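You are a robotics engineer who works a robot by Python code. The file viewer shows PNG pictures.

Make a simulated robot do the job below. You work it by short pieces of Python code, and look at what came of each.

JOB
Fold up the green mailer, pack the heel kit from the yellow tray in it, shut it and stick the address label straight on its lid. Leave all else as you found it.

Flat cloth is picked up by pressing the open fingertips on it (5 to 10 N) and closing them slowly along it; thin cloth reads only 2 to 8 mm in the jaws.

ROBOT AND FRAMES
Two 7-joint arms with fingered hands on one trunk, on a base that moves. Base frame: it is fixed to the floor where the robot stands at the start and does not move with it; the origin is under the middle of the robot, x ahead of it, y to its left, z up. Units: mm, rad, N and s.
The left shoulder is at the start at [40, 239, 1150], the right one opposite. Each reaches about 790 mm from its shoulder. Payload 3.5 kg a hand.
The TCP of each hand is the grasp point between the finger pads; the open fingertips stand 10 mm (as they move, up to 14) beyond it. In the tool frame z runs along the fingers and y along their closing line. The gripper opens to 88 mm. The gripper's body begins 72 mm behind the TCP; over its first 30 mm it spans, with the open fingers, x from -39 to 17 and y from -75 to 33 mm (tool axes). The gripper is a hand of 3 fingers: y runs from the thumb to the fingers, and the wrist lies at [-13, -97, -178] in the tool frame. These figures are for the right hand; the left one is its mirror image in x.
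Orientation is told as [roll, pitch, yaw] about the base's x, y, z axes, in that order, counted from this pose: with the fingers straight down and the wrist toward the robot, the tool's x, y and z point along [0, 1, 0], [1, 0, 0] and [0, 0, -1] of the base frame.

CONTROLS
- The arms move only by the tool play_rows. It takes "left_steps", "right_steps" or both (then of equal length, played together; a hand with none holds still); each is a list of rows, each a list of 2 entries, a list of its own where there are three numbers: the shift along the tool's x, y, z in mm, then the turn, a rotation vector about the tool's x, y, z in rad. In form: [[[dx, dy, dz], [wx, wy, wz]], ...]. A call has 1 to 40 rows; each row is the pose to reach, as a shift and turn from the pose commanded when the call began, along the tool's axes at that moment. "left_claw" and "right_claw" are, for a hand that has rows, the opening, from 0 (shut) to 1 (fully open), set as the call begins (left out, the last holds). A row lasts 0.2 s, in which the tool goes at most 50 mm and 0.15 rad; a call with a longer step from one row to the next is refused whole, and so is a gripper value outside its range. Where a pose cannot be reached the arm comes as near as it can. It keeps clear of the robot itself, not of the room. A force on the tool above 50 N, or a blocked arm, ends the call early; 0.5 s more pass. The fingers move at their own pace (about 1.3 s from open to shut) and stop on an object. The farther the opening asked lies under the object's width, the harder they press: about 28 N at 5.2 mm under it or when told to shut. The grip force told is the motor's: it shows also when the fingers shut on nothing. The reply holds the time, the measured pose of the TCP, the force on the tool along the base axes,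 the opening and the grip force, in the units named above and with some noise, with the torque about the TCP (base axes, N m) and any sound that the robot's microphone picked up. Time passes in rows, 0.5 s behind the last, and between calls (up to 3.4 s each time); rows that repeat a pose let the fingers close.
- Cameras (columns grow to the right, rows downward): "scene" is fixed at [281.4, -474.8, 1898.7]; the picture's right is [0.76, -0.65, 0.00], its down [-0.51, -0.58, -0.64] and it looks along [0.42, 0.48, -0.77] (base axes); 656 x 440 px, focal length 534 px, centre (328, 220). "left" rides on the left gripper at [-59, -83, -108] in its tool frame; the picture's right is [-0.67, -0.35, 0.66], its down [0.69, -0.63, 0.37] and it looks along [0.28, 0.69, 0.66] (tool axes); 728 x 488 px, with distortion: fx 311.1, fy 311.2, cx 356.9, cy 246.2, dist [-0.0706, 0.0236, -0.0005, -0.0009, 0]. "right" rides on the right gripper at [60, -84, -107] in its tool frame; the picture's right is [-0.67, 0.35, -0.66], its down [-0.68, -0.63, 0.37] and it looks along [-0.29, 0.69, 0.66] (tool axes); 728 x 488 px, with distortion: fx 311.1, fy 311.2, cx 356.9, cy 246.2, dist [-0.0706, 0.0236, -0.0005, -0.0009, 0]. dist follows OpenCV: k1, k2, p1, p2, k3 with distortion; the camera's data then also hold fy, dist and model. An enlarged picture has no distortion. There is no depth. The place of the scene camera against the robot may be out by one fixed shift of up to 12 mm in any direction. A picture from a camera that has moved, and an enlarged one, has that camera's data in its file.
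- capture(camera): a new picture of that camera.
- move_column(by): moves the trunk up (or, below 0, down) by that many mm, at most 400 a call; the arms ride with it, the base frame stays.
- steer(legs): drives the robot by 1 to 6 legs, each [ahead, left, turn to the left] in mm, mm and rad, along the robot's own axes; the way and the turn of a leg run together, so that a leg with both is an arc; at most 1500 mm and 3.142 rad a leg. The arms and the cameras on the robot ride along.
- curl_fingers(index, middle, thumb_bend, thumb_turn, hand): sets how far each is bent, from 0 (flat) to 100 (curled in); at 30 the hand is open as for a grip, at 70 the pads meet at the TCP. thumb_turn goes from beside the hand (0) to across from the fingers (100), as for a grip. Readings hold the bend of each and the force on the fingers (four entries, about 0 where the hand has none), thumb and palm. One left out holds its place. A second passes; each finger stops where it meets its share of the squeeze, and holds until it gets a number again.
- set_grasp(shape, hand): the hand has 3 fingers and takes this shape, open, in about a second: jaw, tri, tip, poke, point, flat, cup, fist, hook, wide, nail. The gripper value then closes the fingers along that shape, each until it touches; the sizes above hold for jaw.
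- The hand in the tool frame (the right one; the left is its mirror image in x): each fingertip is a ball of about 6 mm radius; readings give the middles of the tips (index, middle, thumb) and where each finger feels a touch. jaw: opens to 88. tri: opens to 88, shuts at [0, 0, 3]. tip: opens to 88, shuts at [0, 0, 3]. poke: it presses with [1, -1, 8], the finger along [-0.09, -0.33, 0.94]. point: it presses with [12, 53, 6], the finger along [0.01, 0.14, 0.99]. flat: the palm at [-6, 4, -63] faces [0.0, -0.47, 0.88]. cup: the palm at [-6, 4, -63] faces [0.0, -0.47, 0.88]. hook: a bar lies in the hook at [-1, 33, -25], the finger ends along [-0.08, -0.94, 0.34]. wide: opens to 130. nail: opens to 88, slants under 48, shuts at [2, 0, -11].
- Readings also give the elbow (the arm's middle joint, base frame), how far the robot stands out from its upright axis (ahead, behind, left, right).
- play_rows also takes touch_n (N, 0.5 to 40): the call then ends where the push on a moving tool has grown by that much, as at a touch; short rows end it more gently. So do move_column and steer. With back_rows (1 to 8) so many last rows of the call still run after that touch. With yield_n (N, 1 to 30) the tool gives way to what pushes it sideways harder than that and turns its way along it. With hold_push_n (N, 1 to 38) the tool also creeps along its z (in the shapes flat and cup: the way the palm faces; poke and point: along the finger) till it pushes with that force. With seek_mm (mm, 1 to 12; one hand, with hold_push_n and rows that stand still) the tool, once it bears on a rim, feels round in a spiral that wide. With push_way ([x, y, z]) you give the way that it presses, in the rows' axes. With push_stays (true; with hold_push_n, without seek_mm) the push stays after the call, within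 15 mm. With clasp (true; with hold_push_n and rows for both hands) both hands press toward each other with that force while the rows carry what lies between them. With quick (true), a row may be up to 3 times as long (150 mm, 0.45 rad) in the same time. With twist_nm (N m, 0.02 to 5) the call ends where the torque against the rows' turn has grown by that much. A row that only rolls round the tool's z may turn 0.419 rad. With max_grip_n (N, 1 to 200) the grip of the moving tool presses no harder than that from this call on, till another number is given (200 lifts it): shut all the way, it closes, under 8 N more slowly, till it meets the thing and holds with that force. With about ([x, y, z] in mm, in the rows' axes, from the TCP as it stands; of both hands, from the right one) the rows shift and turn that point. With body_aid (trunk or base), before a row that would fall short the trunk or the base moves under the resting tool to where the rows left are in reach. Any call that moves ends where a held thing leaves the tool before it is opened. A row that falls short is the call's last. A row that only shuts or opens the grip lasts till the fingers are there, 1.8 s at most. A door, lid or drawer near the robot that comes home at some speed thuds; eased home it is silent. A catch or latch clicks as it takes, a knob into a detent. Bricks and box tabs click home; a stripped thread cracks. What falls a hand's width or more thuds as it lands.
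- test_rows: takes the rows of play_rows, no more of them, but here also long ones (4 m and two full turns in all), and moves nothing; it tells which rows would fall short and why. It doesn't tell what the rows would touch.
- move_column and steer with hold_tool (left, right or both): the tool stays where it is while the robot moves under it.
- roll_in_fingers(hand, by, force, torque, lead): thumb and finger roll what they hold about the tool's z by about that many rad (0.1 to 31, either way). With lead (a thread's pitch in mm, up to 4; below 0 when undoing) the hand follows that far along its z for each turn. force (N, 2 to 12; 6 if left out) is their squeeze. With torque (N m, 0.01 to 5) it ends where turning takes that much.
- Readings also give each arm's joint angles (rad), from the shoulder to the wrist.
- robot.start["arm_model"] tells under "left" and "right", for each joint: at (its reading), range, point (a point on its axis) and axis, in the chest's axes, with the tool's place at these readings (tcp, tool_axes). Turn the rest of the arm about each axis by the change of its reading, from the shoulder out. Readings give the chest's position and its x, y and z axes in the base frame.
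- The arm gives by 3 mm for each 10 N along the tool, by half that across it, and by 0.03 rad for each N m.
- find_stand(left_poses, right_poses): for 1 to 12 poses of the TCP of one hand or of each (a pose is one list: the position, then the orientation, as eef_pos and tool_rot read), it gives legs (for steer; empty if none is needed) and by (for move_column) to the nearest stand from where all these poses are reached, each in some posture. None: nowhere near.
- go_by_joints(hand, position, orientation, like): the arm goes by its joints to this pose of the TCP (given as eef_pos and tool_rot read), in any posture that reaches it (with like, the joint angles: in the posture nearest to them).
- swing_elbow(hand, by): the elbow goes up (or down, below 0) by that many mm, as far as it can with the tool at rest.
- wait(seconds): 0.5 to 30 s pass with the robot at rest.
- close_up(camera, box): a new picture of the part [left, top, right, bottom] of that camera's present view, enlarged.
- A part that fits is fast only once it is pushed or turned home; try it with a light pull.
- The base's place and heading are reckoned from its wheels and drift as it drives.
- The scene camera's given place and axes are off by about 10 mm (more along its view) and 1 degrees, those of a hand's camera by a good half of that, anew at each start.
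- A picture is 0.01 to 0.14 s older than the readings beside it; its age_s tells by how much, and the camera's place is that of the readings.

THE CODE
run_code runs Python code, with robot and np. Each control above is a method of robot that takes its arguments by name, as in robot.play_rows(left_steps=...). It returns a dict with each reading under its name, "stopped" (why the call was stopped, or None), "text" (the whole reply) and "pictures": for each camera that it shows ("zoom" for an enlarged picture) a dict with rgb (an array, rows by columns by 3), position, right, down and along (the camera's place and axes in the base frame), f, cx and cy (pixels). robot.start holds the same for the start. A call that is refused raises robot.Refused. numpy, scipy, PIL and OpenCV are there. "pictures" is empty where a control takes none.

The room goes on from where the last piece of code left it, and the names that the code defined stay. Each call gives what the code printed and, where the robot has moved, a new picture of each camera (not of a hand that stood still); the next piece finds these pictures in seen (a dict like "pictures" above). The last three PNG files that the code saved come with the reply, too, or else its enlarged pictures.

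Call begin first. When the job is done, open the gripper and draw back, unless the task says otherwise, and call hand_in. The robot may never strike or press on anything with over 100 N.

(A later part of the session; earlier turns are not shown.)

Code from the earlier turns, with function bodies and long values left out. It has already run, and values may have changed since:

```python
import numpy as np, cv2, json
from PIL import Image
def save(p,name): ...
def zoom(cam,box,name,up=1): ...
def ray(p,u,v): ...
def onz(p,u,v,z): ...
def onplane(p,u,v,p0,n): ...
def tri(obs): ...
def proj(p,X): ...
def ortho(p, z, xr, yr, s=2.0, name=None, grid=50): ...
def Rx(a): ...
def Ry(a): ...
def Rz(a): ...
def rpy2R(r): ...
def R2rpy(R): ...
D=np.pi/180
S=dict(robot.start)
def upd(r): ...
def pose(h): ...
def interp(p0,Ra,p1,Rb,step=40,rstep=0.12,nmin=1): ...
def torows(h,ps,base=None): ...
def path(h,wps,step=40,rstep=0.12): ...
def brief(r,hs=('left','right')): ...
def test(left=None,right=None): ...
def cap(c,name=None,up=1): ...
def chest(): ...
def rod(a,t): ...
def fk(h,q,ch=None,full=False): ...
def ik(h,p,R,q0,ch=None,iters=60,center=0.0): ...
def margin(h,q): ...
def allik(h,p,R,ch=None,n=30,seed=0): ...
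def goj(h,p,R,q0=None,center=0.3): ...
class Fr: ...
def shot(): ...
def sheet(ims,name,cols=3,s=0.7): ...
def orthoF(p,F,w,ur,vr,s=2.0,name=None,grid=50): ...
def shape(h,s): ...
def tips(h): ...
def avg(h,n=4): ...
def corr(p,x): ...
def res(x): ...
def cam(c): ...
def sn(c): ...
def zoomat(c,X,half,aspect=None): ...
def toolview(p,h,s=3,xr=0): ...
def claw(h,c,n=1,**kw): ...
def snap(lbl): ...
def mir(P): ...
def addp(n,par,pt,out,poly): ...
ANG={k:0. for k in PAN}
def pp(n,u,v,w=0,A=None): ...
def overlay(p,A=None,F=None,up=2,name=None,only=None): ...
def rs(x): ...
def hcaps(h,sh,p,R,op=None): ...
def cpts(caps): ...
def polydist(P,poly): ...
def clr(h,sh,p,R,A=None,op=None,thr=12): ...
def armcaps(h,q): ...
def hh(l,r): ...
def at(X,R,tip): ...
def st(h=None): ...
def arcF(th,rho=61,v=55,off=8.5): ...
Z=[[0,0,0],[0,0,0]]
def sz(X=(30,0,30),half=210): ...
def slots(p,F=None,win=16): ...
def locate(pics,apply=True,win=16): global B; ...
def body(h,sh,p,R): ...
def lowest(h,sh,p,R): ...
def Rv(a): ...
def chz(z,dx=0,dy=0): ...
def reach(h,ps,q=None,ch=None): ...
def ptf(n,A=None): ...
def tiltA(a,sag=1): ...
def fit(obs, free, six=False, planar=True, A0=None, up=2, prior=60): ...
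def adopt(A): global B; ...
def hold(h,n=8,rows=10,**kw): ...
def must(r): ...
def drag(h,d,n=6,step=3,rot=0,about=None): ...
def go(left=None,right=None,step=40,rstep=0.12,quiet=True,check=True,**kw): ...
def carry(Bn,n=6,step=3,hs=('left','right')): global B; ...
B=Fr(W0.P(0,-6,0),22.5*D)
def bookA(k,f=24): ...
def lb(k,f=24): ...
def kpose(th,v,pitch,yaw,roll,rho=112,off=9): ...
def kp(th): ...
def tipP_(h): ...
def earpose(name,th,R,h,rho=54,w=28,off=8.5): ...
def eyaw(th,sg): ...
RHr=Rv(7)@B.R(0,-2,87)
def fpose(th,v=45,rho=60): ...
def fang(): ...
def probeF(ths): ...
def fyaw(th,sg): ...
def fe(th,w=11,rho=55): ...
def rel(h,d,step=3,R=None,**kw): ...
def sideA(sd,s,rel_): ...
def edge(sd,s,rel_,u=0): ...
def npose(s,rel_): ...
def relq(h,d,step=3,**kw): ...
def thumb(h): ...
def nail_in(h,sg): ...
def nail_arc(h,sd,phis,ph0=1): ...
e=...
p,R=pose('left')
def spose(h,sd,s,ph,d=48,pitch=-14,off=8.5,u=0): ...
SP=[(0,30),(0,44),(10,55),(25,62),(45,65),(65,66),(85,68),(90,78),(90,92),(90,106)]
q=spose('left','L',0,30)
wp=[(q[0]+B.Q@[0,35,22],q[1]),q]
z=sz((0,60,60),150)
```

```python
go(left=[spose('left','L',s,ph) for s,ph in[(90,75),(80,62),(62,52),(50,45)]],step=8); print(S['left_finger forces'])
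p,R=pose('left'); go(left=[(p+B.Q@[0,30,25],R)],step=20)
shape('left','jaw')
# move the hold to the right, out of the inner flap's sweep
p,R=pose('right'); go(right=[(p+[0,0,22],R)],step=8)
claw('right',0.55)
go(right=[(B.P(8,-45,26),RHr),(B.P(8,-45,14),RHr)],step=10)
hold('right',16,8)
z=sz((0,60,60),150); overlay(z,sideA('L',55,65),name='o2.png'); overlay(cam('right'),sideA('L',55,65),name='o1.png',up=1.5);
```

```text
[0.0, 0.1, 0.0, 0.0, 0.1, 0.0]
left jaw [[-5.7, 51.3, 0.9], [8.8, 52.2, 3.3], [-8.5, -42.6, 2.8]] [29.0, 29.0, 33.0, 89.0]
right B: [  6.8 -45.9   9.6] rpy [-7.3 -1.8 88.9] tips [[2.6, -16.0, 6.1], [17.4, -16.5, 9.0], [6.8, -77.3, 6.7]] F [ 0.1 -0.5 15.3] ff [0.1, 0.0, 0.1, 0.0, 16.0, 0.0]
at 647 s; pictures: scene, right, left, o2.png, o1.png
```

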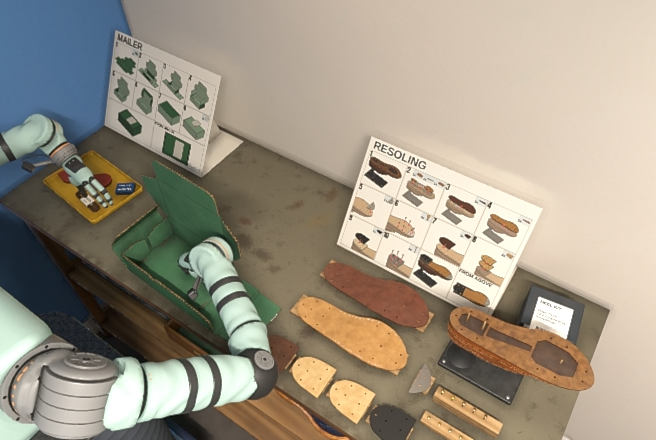

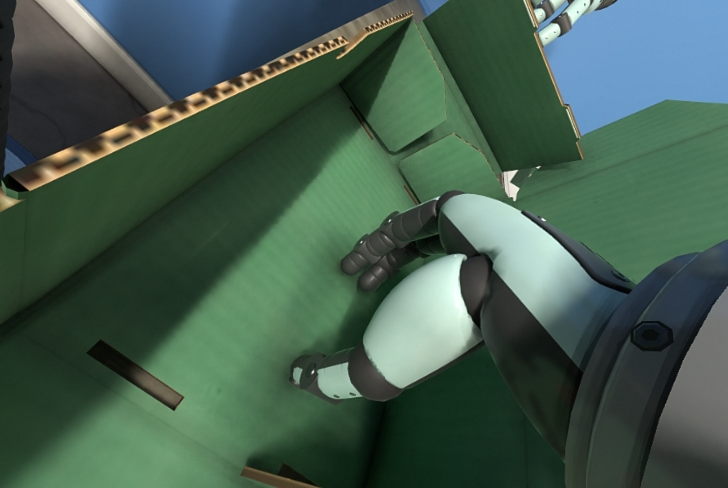

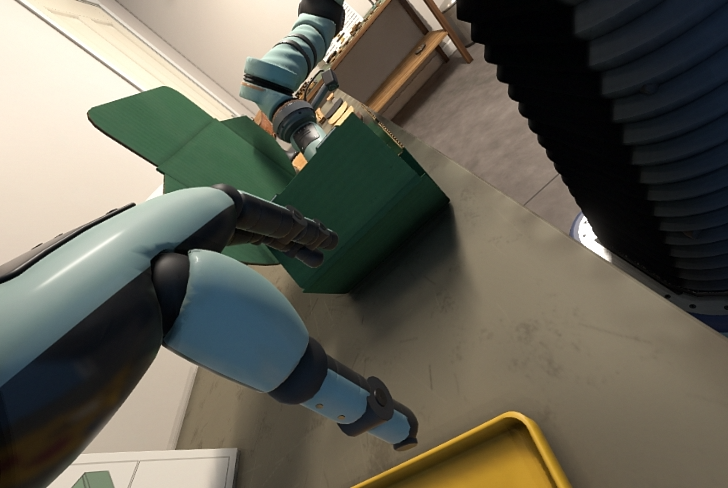

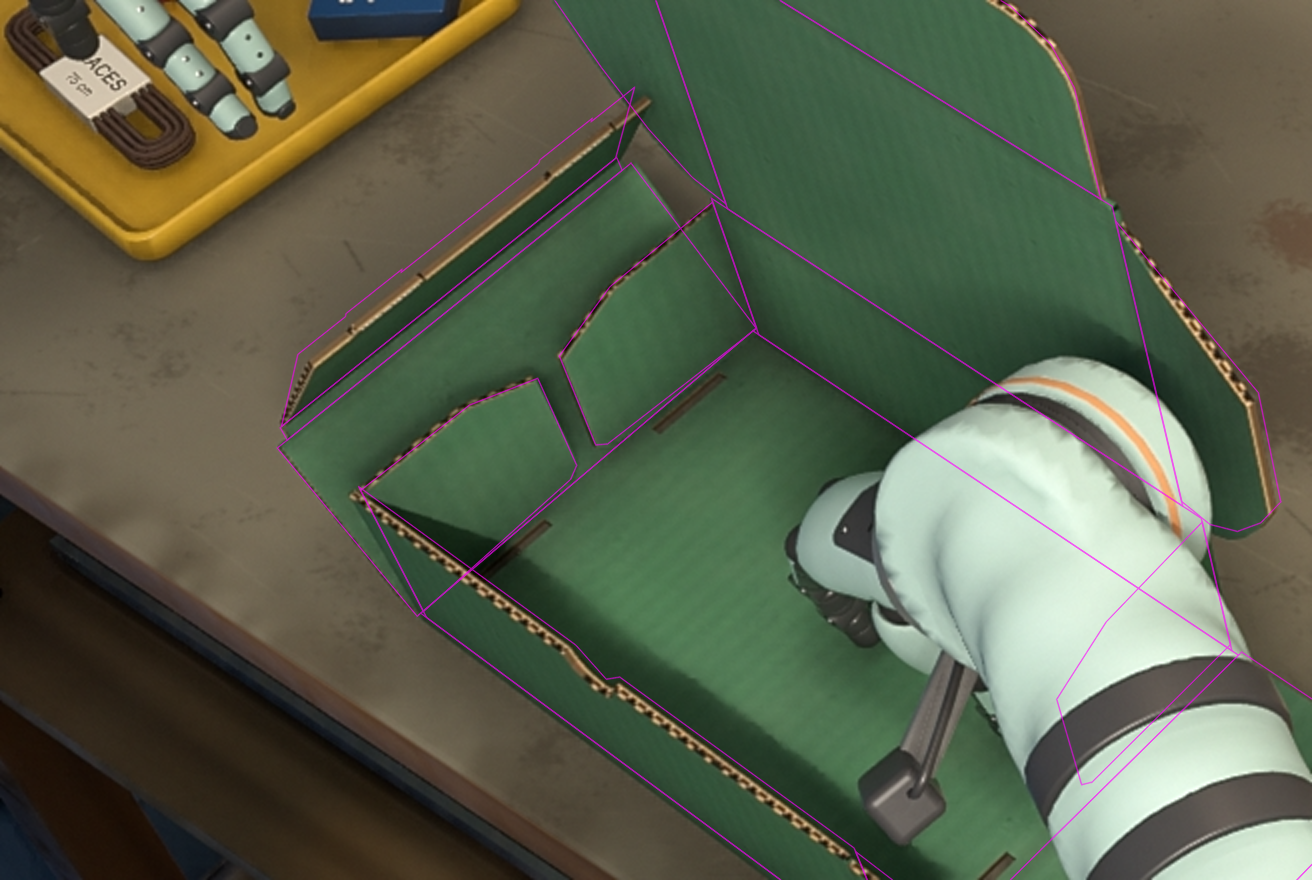

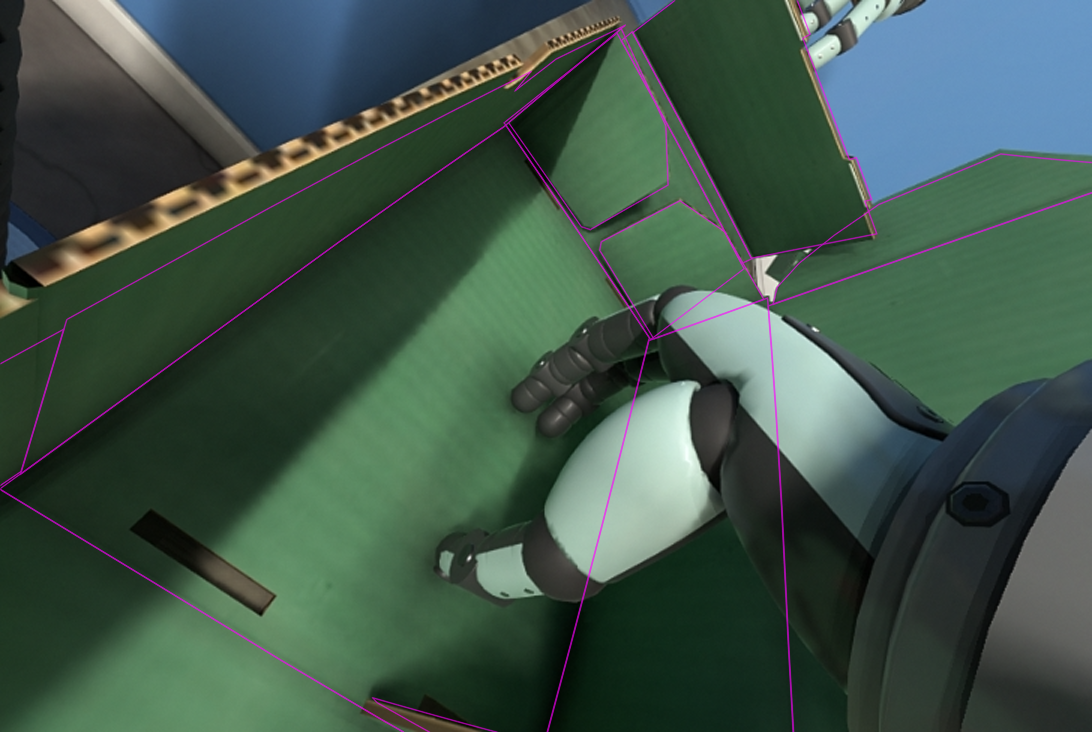

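```python
r=upd(robot.play_rows(right_steps=[[[0,0,0],[0.035,0,0]]]*6,hold_push_n=16,push_stays=True,push_way=(pose('right')[1].T@[0,0,-1.]).tolist())); st('right')
def jawpose(h,sd,s,ph,d,wt,op=None,pitch=None,u=0,vt=124.2):
    sg=1 if sd=='L' else -1
    Pf=pp('I'+sd,u,sg*(195+d),-8.5,A=sideA(sd,s,ph)); Pt=np.array([u,sg*vt,wt])
    if op is None:
        dv=abs(Pt[1])-abs(Pf[1]); dw=Pf[2]-Pt[2]; op=(np.hypot(dv,dw)-12.5)/87.5; pitch=-np.arctan2(dw,dv)/D
    R=B.R(0,pitch,-sg*90)
    return at(Pf,R,[0,6+43.5*op,3]),R,op,pitch
JP=[(50,60,46,0,0.72,-28),(55,71,46,0,0.72,-28),(66,80,47,0,0.72,-28),(78,90,48,0,0.72,-28),(90,92,50,48),(90,106,50,45),(90,120,50,41),(90,135,50,37),(90,150,50,32),(90,162,50,28),(90,172,50,26),(90,180,50,24)]
for j in JP:
    p,R,op,pit=jawpose('left','L',*j); AA=sideA('L',max(j[0],55),max(j[1],71))
    print(j[:2],round(op,2),round(pit,1),B.inv(p),clr('left','jaw',p,R,A=AA,op=op,thr=8),hh(hcaps('left','jaw',p,R,op),hcaps('right','jaw',*pose('right'),0.55)))
test(left=[jawpose('left','L',*j)[:2] for j in JP])
```

```text
right B: [  8.2 -44.5   8.6] rpy [-6.9 -0.6 88.2] tips [[4.1, -13.7, 5.9], [19.2, -15.3, 7.3], [7.9, -75.9, 6.3]] F [ 1.4 -0.2 18.4] ff [4.5, 0.1, 0.1, 0.0, 13.4, 0.0]
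(50, 60) 0.72 -28 [ -0.  190.2  93.6] {} ('m2', 'palm', 160.1)
(55, 71) 0.72 -28 [ -0.  171.5  93.6] {'IL': ('m2', -0.2)} ('m2', 'palm', 141.8)
(66, 80) 0.72 -28 [ -0.  143.5  91.4] {'IL': ('m2', -0.0)} ('m2', 'palm', 114.1)
(78, 90) 0.72 -28 [ -0.  116.3  80.3] {'IL': ('m2', 0.1)} ('m2', 'palm', 85.1)
(90, 92) 0.69 -29.7 [ 0.  93.5 68.9] {'eFL': ('t2', 2.4), 'eKL': ('t2', 2.5), 'SL': ('t2', 0.7), 'IL': ('m2', 0.2)} ('m2', 'palm', 62.2)
(90, 106) 0.65 -22.2 [-0.  92.8 61.1] {'eFL': ('t2', 2.3), 'eKL': ('t2', 2.3), 'SL': ('t2', 0.6), 'TL': ('t1', 7.2), 'IL': ('i2', 0.1)} ('m2', 'm0', 59.4)
(90, 120) 0.59 -15.9 [ 0.  93.7 52.8] {'eFL': ('t2', 2.2), 'eKL': ('t2', 2.2), 'SL': ('t2', 0.4), 'TL': ('t0', 5.8), 'IL': ('i2', -0.1)} ('m1', 'm0', 58.3)
(90, 135) 0.51 -9.3 [-0.  96.3 44.6] {'eFL': ('t2', 2.1), 'eKL': ('t2', 2.1), 'SL': ('t2', 0.4), 'TL': ('t0', 2.1), 'IL': ('i2', -0.3)} ('m1', 'm0', 59.4)
(90, 150) 0.4 -4.4 [ -0.  100.4  36.8] {'eFL': ('t1', 2.1), 'eKL': ('t2', 2.1), 'SL': ('t0', 0.0), 'TL': ('t0', 0.6), 'IL': ('i2', -0.5)} ('m1', 'm0', 64.2)
(90, 162) 0.3 -1.6 [  0.  104.6  31.6] {'eFL': ('t2', 2.2), 'eKL': ('t2', 2.1), 'SL': ('t0', -0.1), 'TL': ('t0', 0.8), 'IL': ('i2', -0.7)} ('m0', 'm0', 68.6)
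(90, 172) 0.21 1.6 [ -0.  108.5  28.6] {'eFL': ('t2', 2.2), 'eKL': ('t2', 2.1), 'SL': ('t0', -0.3), 'TL': ('t0', 0.4), 'IL': ('i2', -0.8)} ('m0', 'm0', 72.0)
(90, 180) 0.13 2.4 [ -0.  111.9  26.5] {'eFL': ('t2', 2.3), 'eKL': ('t2', 2.1), 'SL': ('t2', 0.6), 'TL': ('t0', 2.1), 'IL': ('i2', -0.9)} ('m0', 'm0', 76.4)
every row is in reach
left fingertips at the last pose, as now bent (base frame): [[464.0, 390.0, 825.0], [478.0, 394.0, 824.0], [447.0, 489.0, 831.0]]
at 648 s; pictures: scene
```

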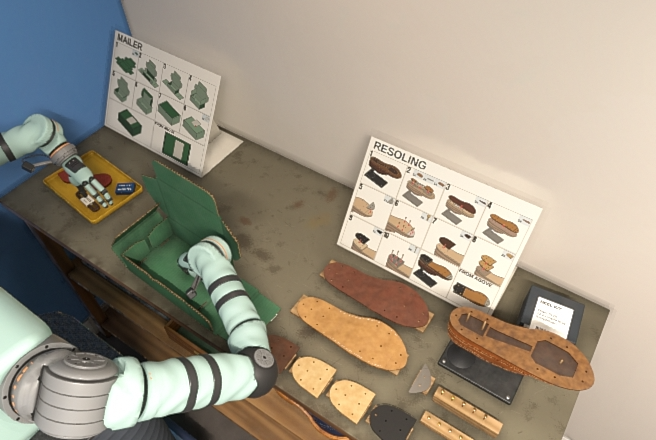

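```python
JP=[(50,60,46,0,0.72,-28),(55,71,46,0,0.72,-28),(66,80,47,0,0.72,-28),(78,90,47,0,0.72,-28),(90,92,48,48),(90,106,47,47),(90,120,46,44),(90,135,46,41),(90,150,46,37),(90,162,46,33),(90,172,46,30),(90,180,46,28)]
def jstep(h,sd,j,**kw):
    p,R,op,pit=jawpose(h,sd,*j)
    r=go(**{h:[(p,R)]},step=5,touch_n=12,**{h+'_claw':float(np.clip(op,0,1))},**kw)
    print(j[:2],'op',round(op,2),S[h+'_opening'],S[h+'_finger forces'],np.array(S[h+'_force'])@B.Q,B.inv(tips(h))[[0,2],1:].round(1).tolist()); return r
claw('left',0.72,max_grip_n=8)
p,R,op,pit=jawpose('left','L',*JP[0]); go(left=[(p+B.Q@[0,25,5],R),(p,R)],step=20)
for j in JP[1:8]: jstep('left','L',j)
z=sz((0,80,50),110); overlay(z,sideA('L',90,135),name='o2.png'); overlay(cam('right'),sideA('L',90,135),name='o1.png',up=1.5);
```

```text
(55, 71) op 0.72 65.5 [0.3, 0.1, 0.0, 0.0, 0.0, 0.1] [ 0.1  0.1 -0.2] [[137.3, 108.3], [204.2, 72.5]]
(66, 80) op 0.72 65.3 [0.0, 0.5, 0.1, 0.0, 0.0, 0.0] [-0.9  0.1  0.6] [[108.5, 107.8], [175.3, 72.0]]
(78, 90) op 0.72 65.7 [0.0, 0.9, 0.0, 0.0, 0.1, 0.0] [0.4 0.  1.4] [[83.8, 94.5], [151.0, 59.2]]
(90, 92) op 0.67 58.1 [0.0, 1.0, 0.1, 0.1, 0.0, 0.2] [1.  0.9 0.9] [[60.6, 85.1], [123.1, 49.7]]
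(90, 106) op 0.62 49.0 [1.1, 0.7, 0.0, 0.1, 2.7, 0.1] [0.6 1.3 1.8] [[65.0, 71.1], [121.6, 47.9]]
(90, 120) op 0.55 48.2 [1.5, 0.4, 0.1, 0.1, 0.3, 0.0] [-2.3  1.1  1.8] [[64.8, 61.3], [122.6, 45.4]]
(90, 135) op 0.47 40.5 [1.8, 0.2, 0.0, 0.0, 2.9, 0.1] [1.  1.2 1.4] [[71.9, 47.2], [121.5, 39.6]]
at 660 s; pictures: scene, right, left, o2.png, o1.png
```

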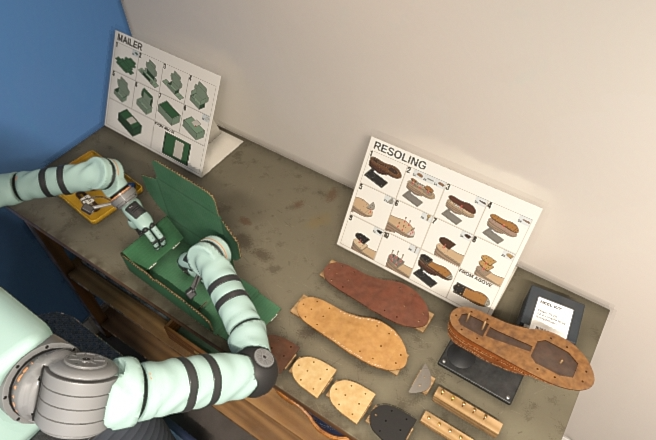

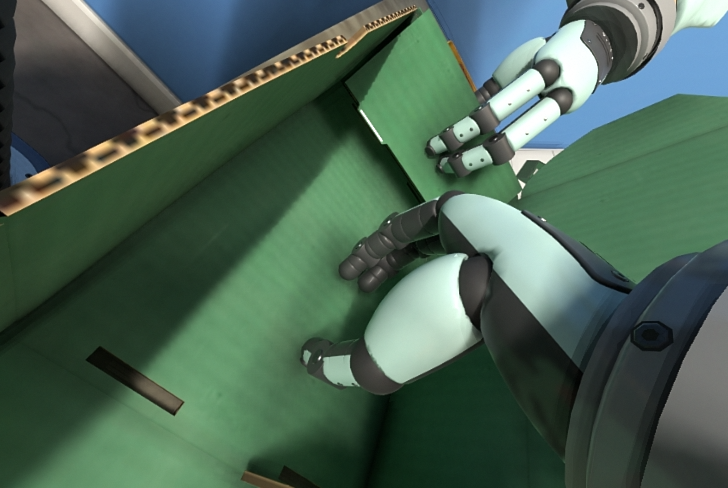

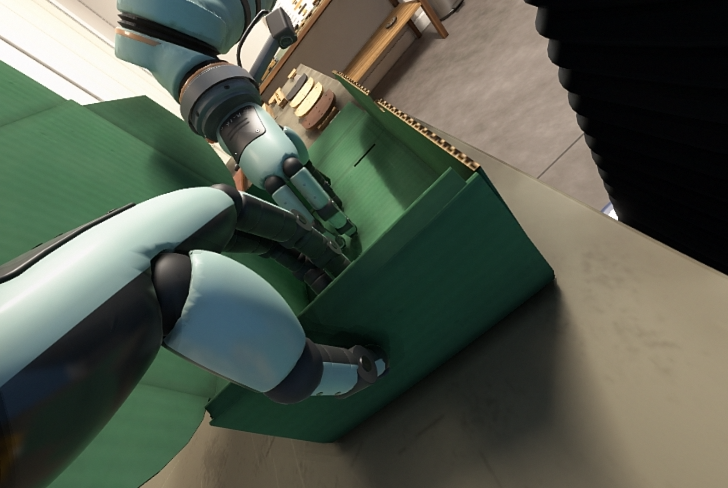

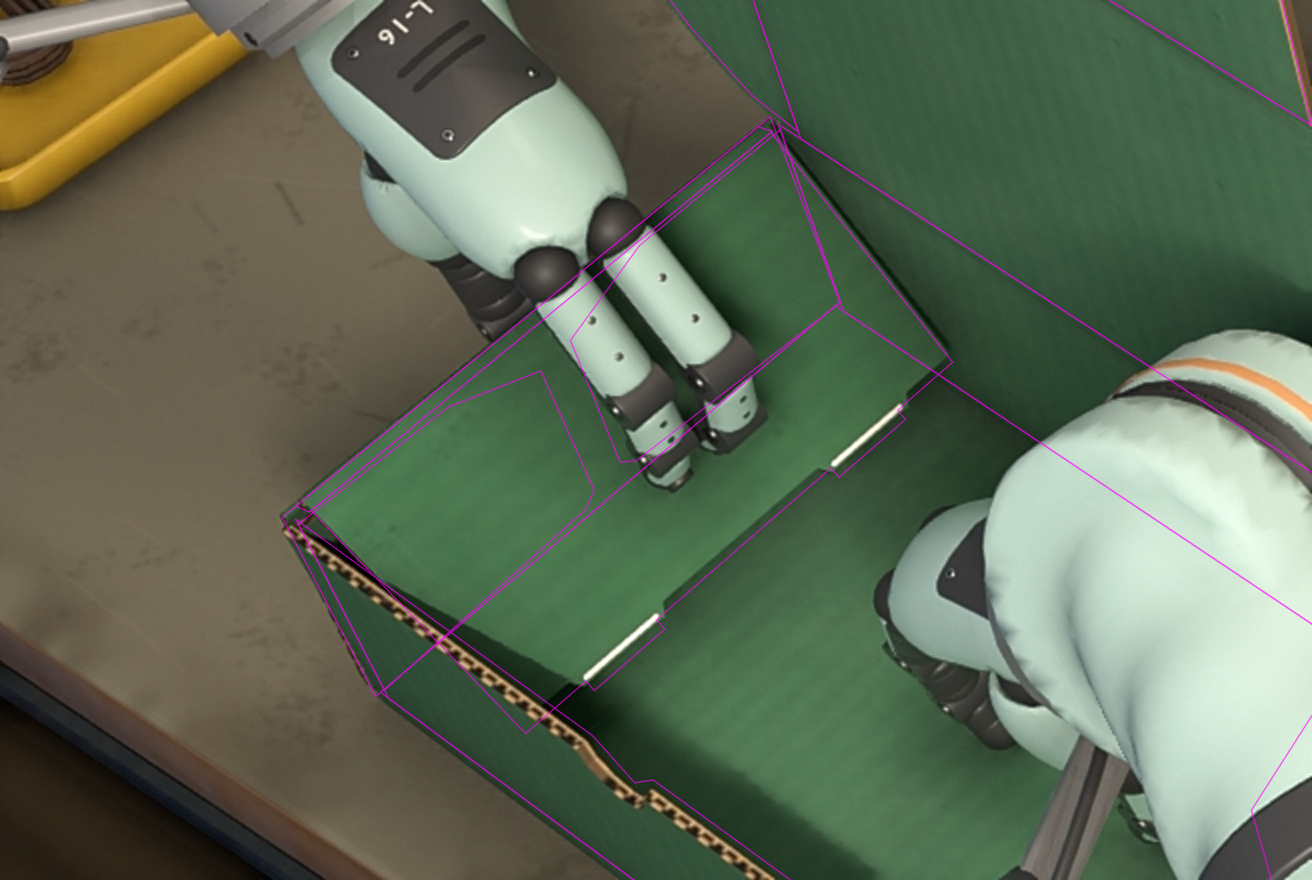

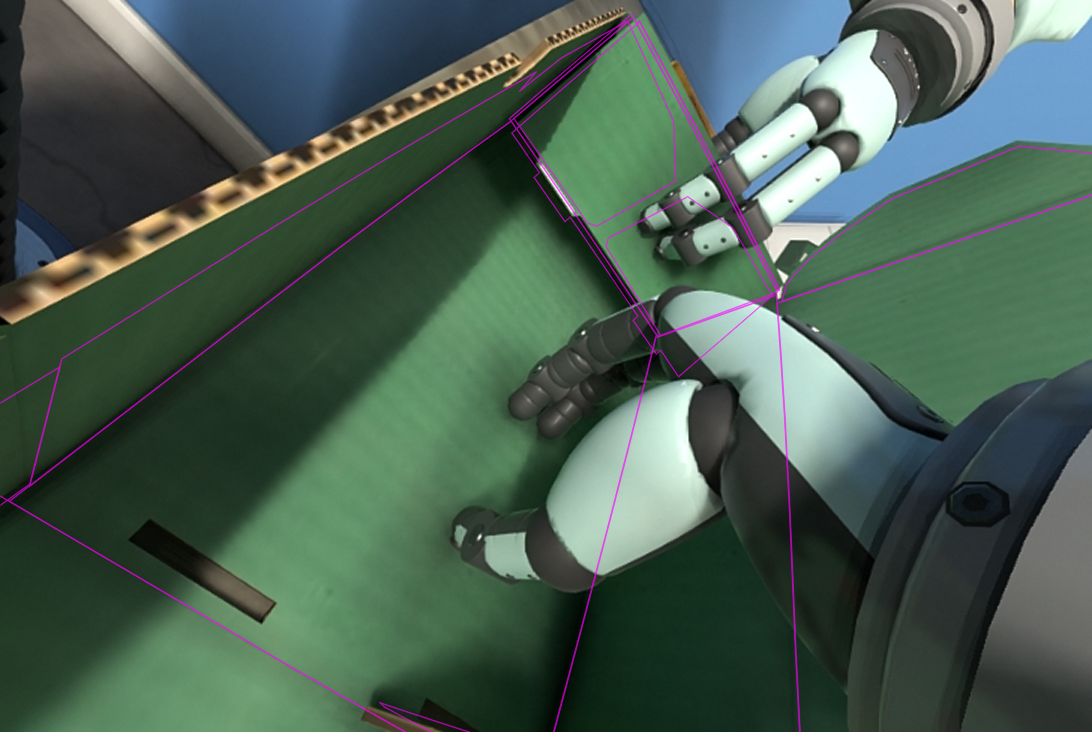

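```python
for j in JP[8:]: r=jstep('left','L',j)
upd(robot.wait(seconds=0.6)); st('left')
z=sz((0,100,30),80); overlay(z,sideA('L',90,180),name='o2.png'); zz=zoomat('right',B.P(0,105,20),70); Image.fromarray(zz['rgb']).resize((1092,732)).save('o1.png')
```

```text
(90, 150) op 0.38 32.9 [2.1, 0.0, 0.0, 0.0, 5.2, 0.0] [-0.2  2.9  2.7] [[81.1, 39.9], [120.8, 40.8]]
(90, 162) op 0.28 27.3 [2.2, 0.0, 0.0, 0.1, 5.5, 0.0] [-0.4  4.4  4.2] [[88.9, 35.2], [121.5, 36.6]]
(90, 172) op 0.2 22.4 [2.1, 0.0, 0.0, 0.0, 5.4, 0.0] [0.2 4.3 4.3] [[95.7, 29.1], [120.7, 30.9]]
(90, 180) op 0.13 21.0 [2.7, 0.0, 0.0, 0.1, 3.7, 0.0] [-0.6  1.   2.7] [[98.3, 27.9], [120.5, 29.9]]
left B: [ -1.2 110.3  29.9] rpy [  0.2   2.3 -90. ] tips [[-5.6, 98.3, 27.9], [7.8, 95.9, 26.8], [-1.4, 120.5, 29.9]] F [-1.3  0.   2.8] ff [2.9, 0.0, 0.0, 0.0, 3.7, 0.0]
at 665 s; pictures: scene, left, o2.png, o1.png
```

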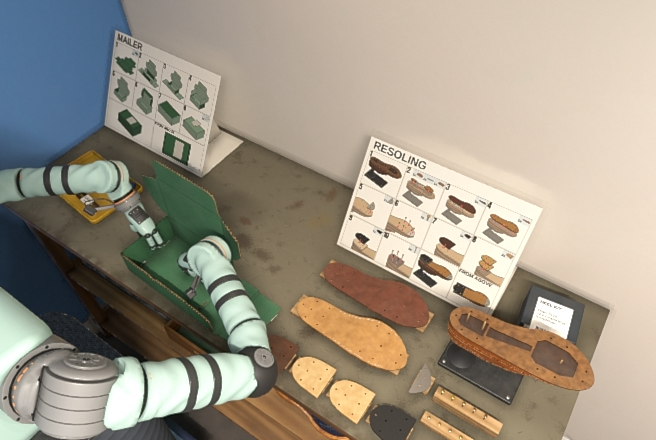

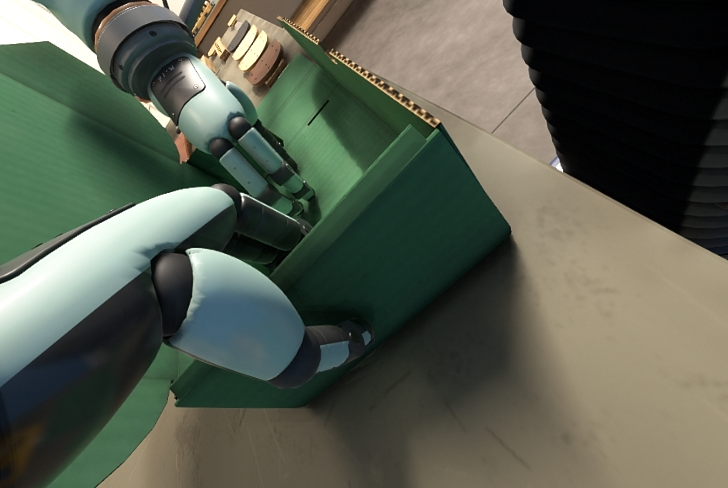

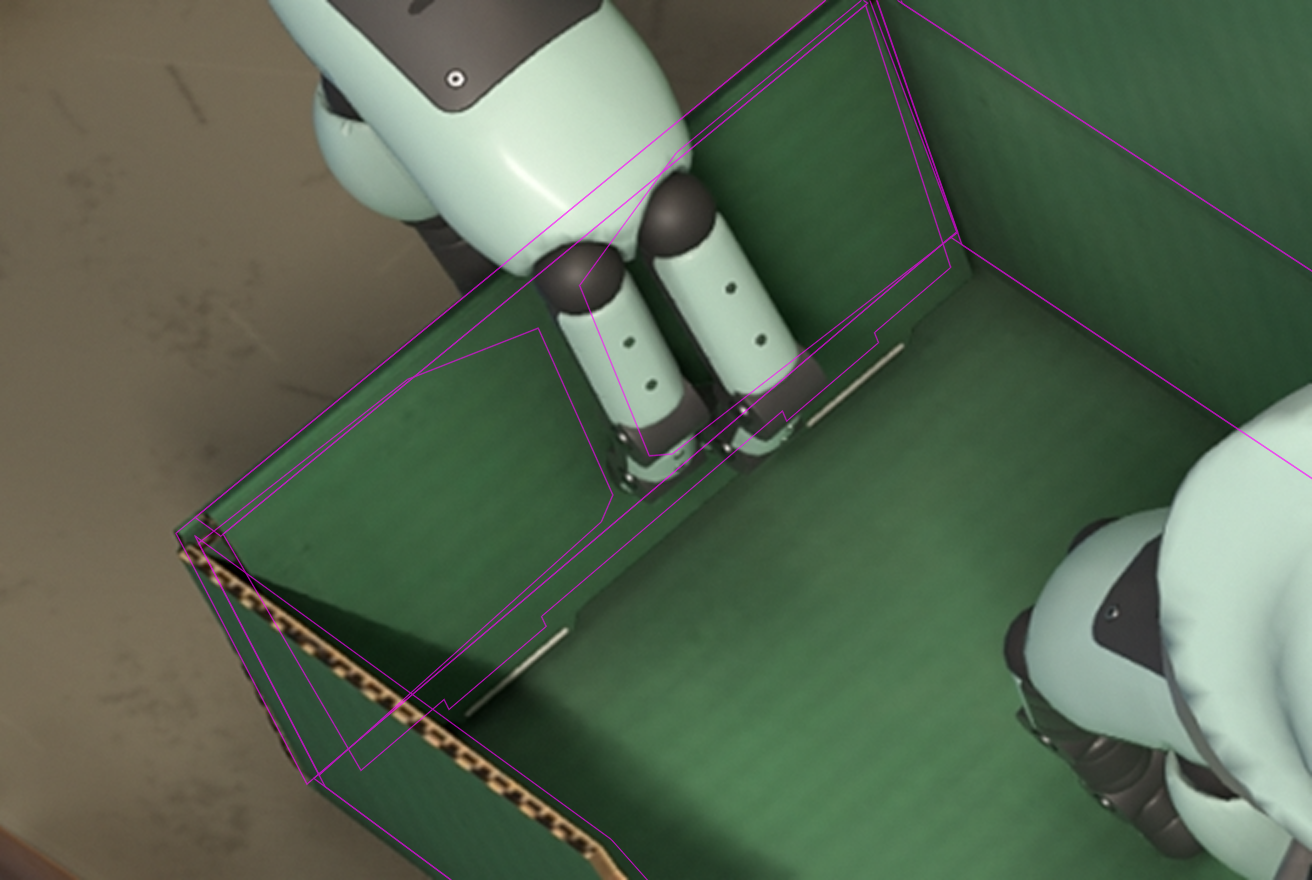

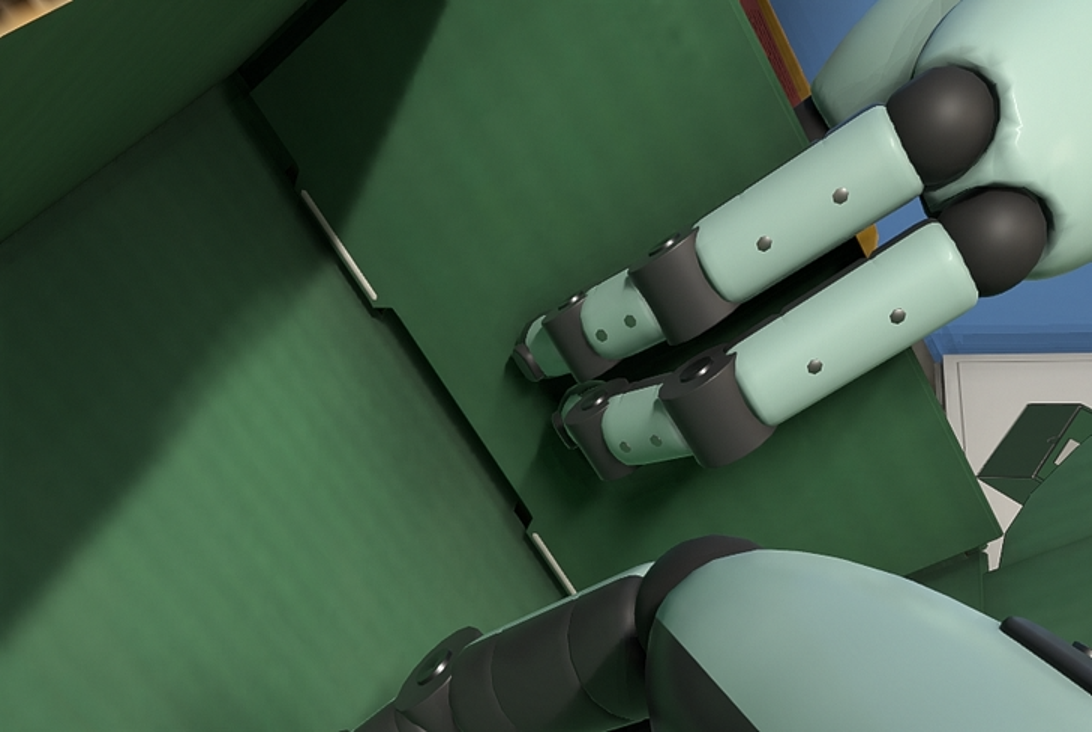

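```python
def extra(r):
    ex=[l for l in r['text'].split('\n') if not any(l.startswith(k) for k in ('left_','right_','clock','trunk travel','robot x','stands out','chest ')) and 'joints allow' not in l]
    if ex: print('>>',' | '.join(ex))
    return r
extra(relq('left',[0,1.5,0],0.5,left_claw=0.0,max_grip_n=16)); extra(upd(robot.wait(seconds=1))); st('left'); print(S['left_opening'],S['left_grip_force'])
zz=zoomat('right',B.P(0,105,20),70); Image.fromarray(zz['rgb']).resize((1092,732)).save('o1.png'); z=sz((0,100,30),80); overlay(z,sideA('L',90,180),name='o2.png');
```

```text
left B: [ -0.4 112.5  29.1] rpy [  0.3   2.3 -90. ] tips [[-5.2, 103.8, 27.2], [8.6, 102.3, 26.3], [-0.8, 120.7, 27.6]] F [0.3 1.4 3.8] ff [7.4, 2.2, 0.0, 0.0, 11.8, 0.0]
12.5 16.1
at 667 s; pictures: scene, left, o1.png, o2.png
```

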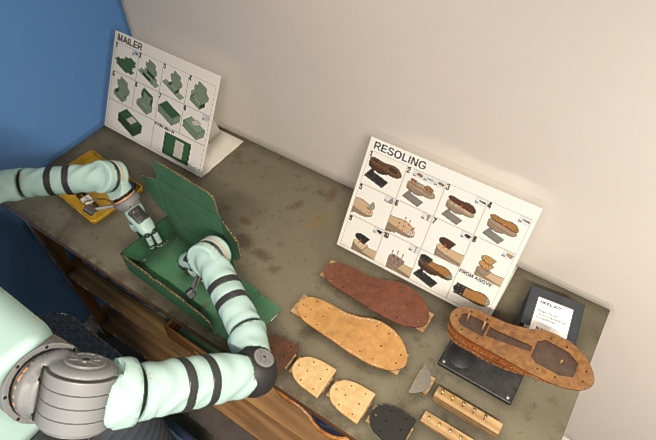

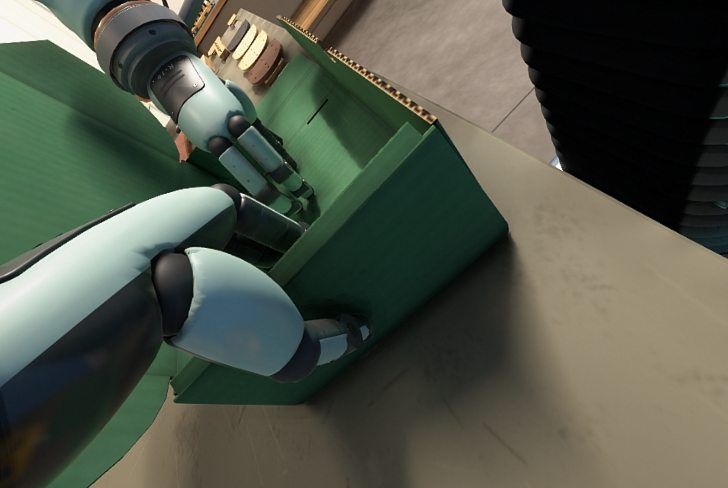

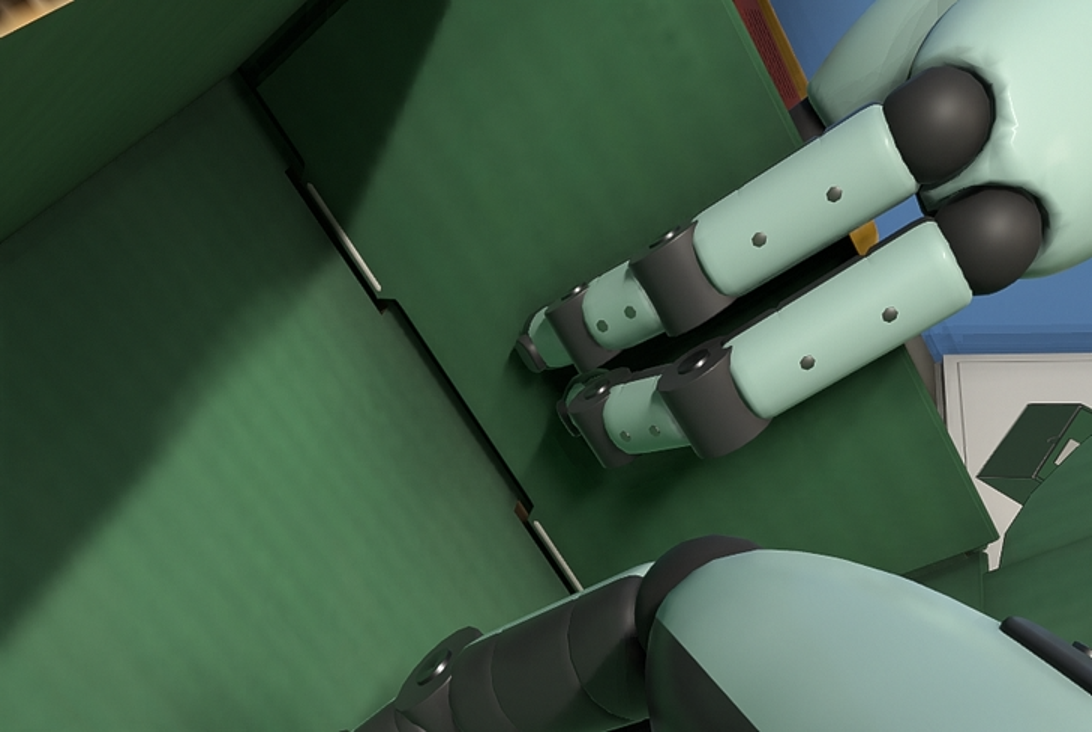

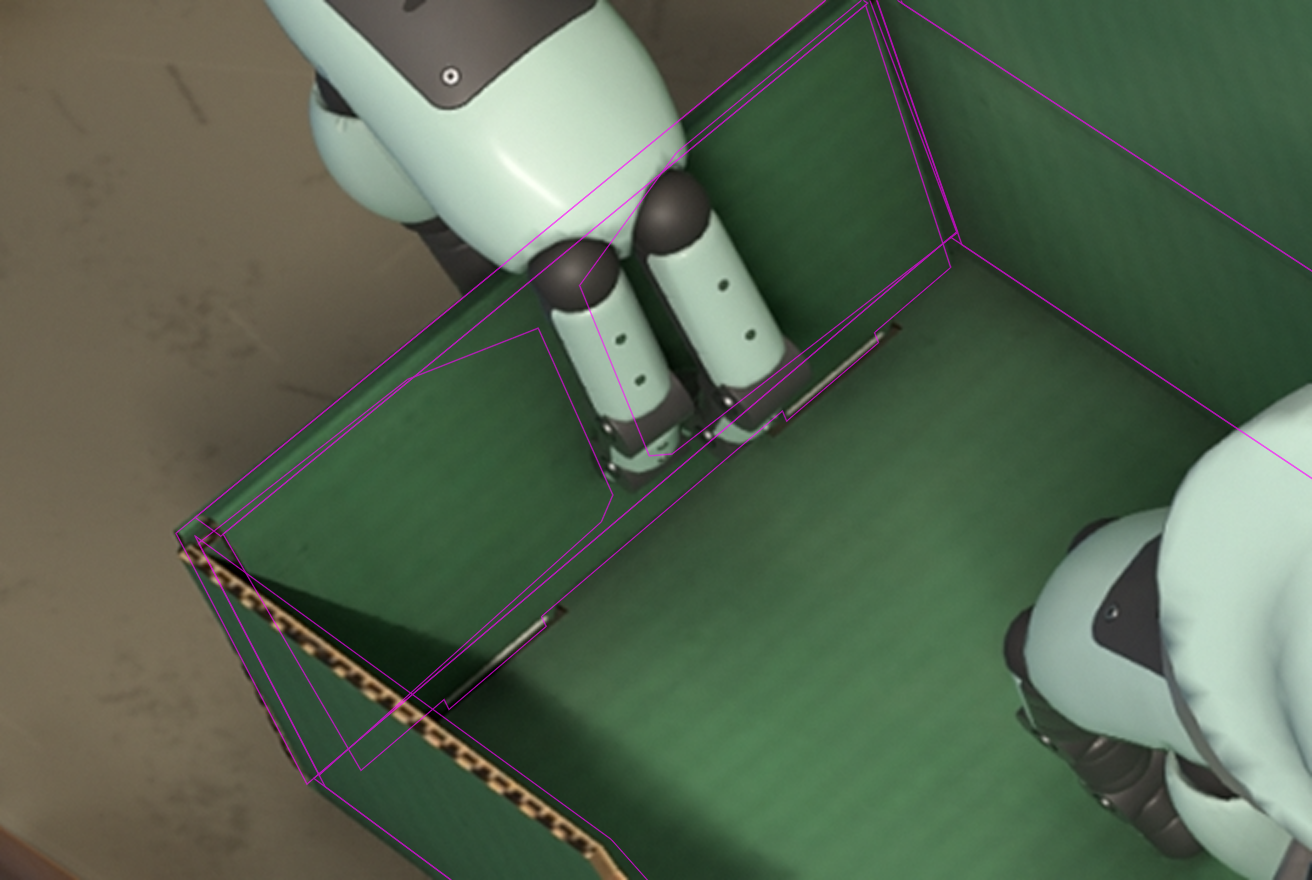

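```python
r=upd(robot.play_rows(left_steps=[Z]*5,left_claw=0.0,max_grip_n=28)); extra(r); st('left'); print(S['left_opening'],[k for k in r if 'sound' in k or 'hear' in k])
r=upd(robot.play_rows(left_steps=[Z]*8,hold_push_n=9)); print(r['text']); st('left')
zz=zoomat('right',B.P(-20,105,10),45); Image.fromarray(zz['rgb']).resize((1092,732)).save('o1.png')
```

```text
left B: [ -0.7 112.7  29. ] rpy [  0.2   2.3 -90. ] tips [[-6.6, 104.8, 26.6], [9.6, 103.5, 27.6], [-0.5, 119.8, 28.1]] F [0.2 2.7 3.1] ff [14.8, 6.5, 0.0, 0.1, 23.5, 0.0]
9.6 []
clock: 669.7
left_eef_pos: [459.0, 440.1, 832.8]
left_tool_rot: [0.006, 0.041, -1.337]
left_force: [-1.9, 3.4, 8.9]
left_mean force: [-1.19, 3.01, 8.27]
left_ft_torque: [0.01, 0.05, 0.01]
left_opening: 9.5
left_grip_force: 28.0
left_shape: jaw
left_bend: [70.0, 70.0, 66.0, 100.0]
left_finger forces: [15.2, 7.4, 0.1, 0.0, 25.9, 0.1]
left_fingertips: [[-5.9, 7.9, 2.1], [9.2, 10.0, 1.1], [0.2, -7.1, 1.2]]
left_touch: [[-5.3, 5.9, 2.9], [8.5, 5.2, 0.6], [0.2, -4.5, 0.8]]
left_joint angles: [0.815, 0.904, -0.831, 1.749, 1.918, -1.34, -0.463]
left_elbow: [197.8, 665.9, 1027.2]
right_eef_pos: [503.3, 289.7, 812.8]
right_tool_rot: [-0.122, -0.009, 1.774]
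right_force: [0.3, 2.8, 16.2]
right_mean force: [-0.14, 2.05, 16.4]
right_still pressing with: 16
right_ft_torque: [-0.11, 0.02, -0.01]
right_opening: 40.6
right_grip_force: 0.4
right_shape: jaw
right_bend: [52.0, 49.0, 54.0, 100.0]
right_finger forces: [6.1, 0.0, 0.0, 0.0, 10.4, 0.0]
right_fingertips: [[5.6, 26.0, 4.0], [-9.6, 29.7, 2.9], [0.1, -23.0, 1.9]]
right_touch: [[7.7, 27.2, 9.0], -, [2.7, -24.7, 9.3]]
right_joint angles: [0.89, 0.616, -0.977, 1.728, 1.456, -1.143, -0.175]
right_elbow: [434.0, -86.2, 992.5]
left joints allow a turn about the tool's z of: [3.84, -2.793]
trunk travel left (down, up): [-240.0, 214.0]
robot x, y, heading: [67.4, 186.0, 0.264]
stands out: [513.0, 258.0, 509.0, 425.0]
chest position: [77.6, 188.4, 1164.6]
chest axes: [[0.9584, 0.2576, -0.1229], [-0.2598, 0.9657, -0.0012], [0.1184, 0.0331, 0.9924]]
left B: [ -0.6 112.4  28.5] rpy [  0.3   2.3 -90. ] tips [[-6.5, 104.6, 26.0], [8.6, 102.5, 27.0], [-0.4, 119.6, 27.6]] F [-1.1  3.7  8.9] ff [15.2, 7.4, 0.1, 0.0, 25.9, 0.1]
at 670 s; pictures: scene, left, o1.png
```

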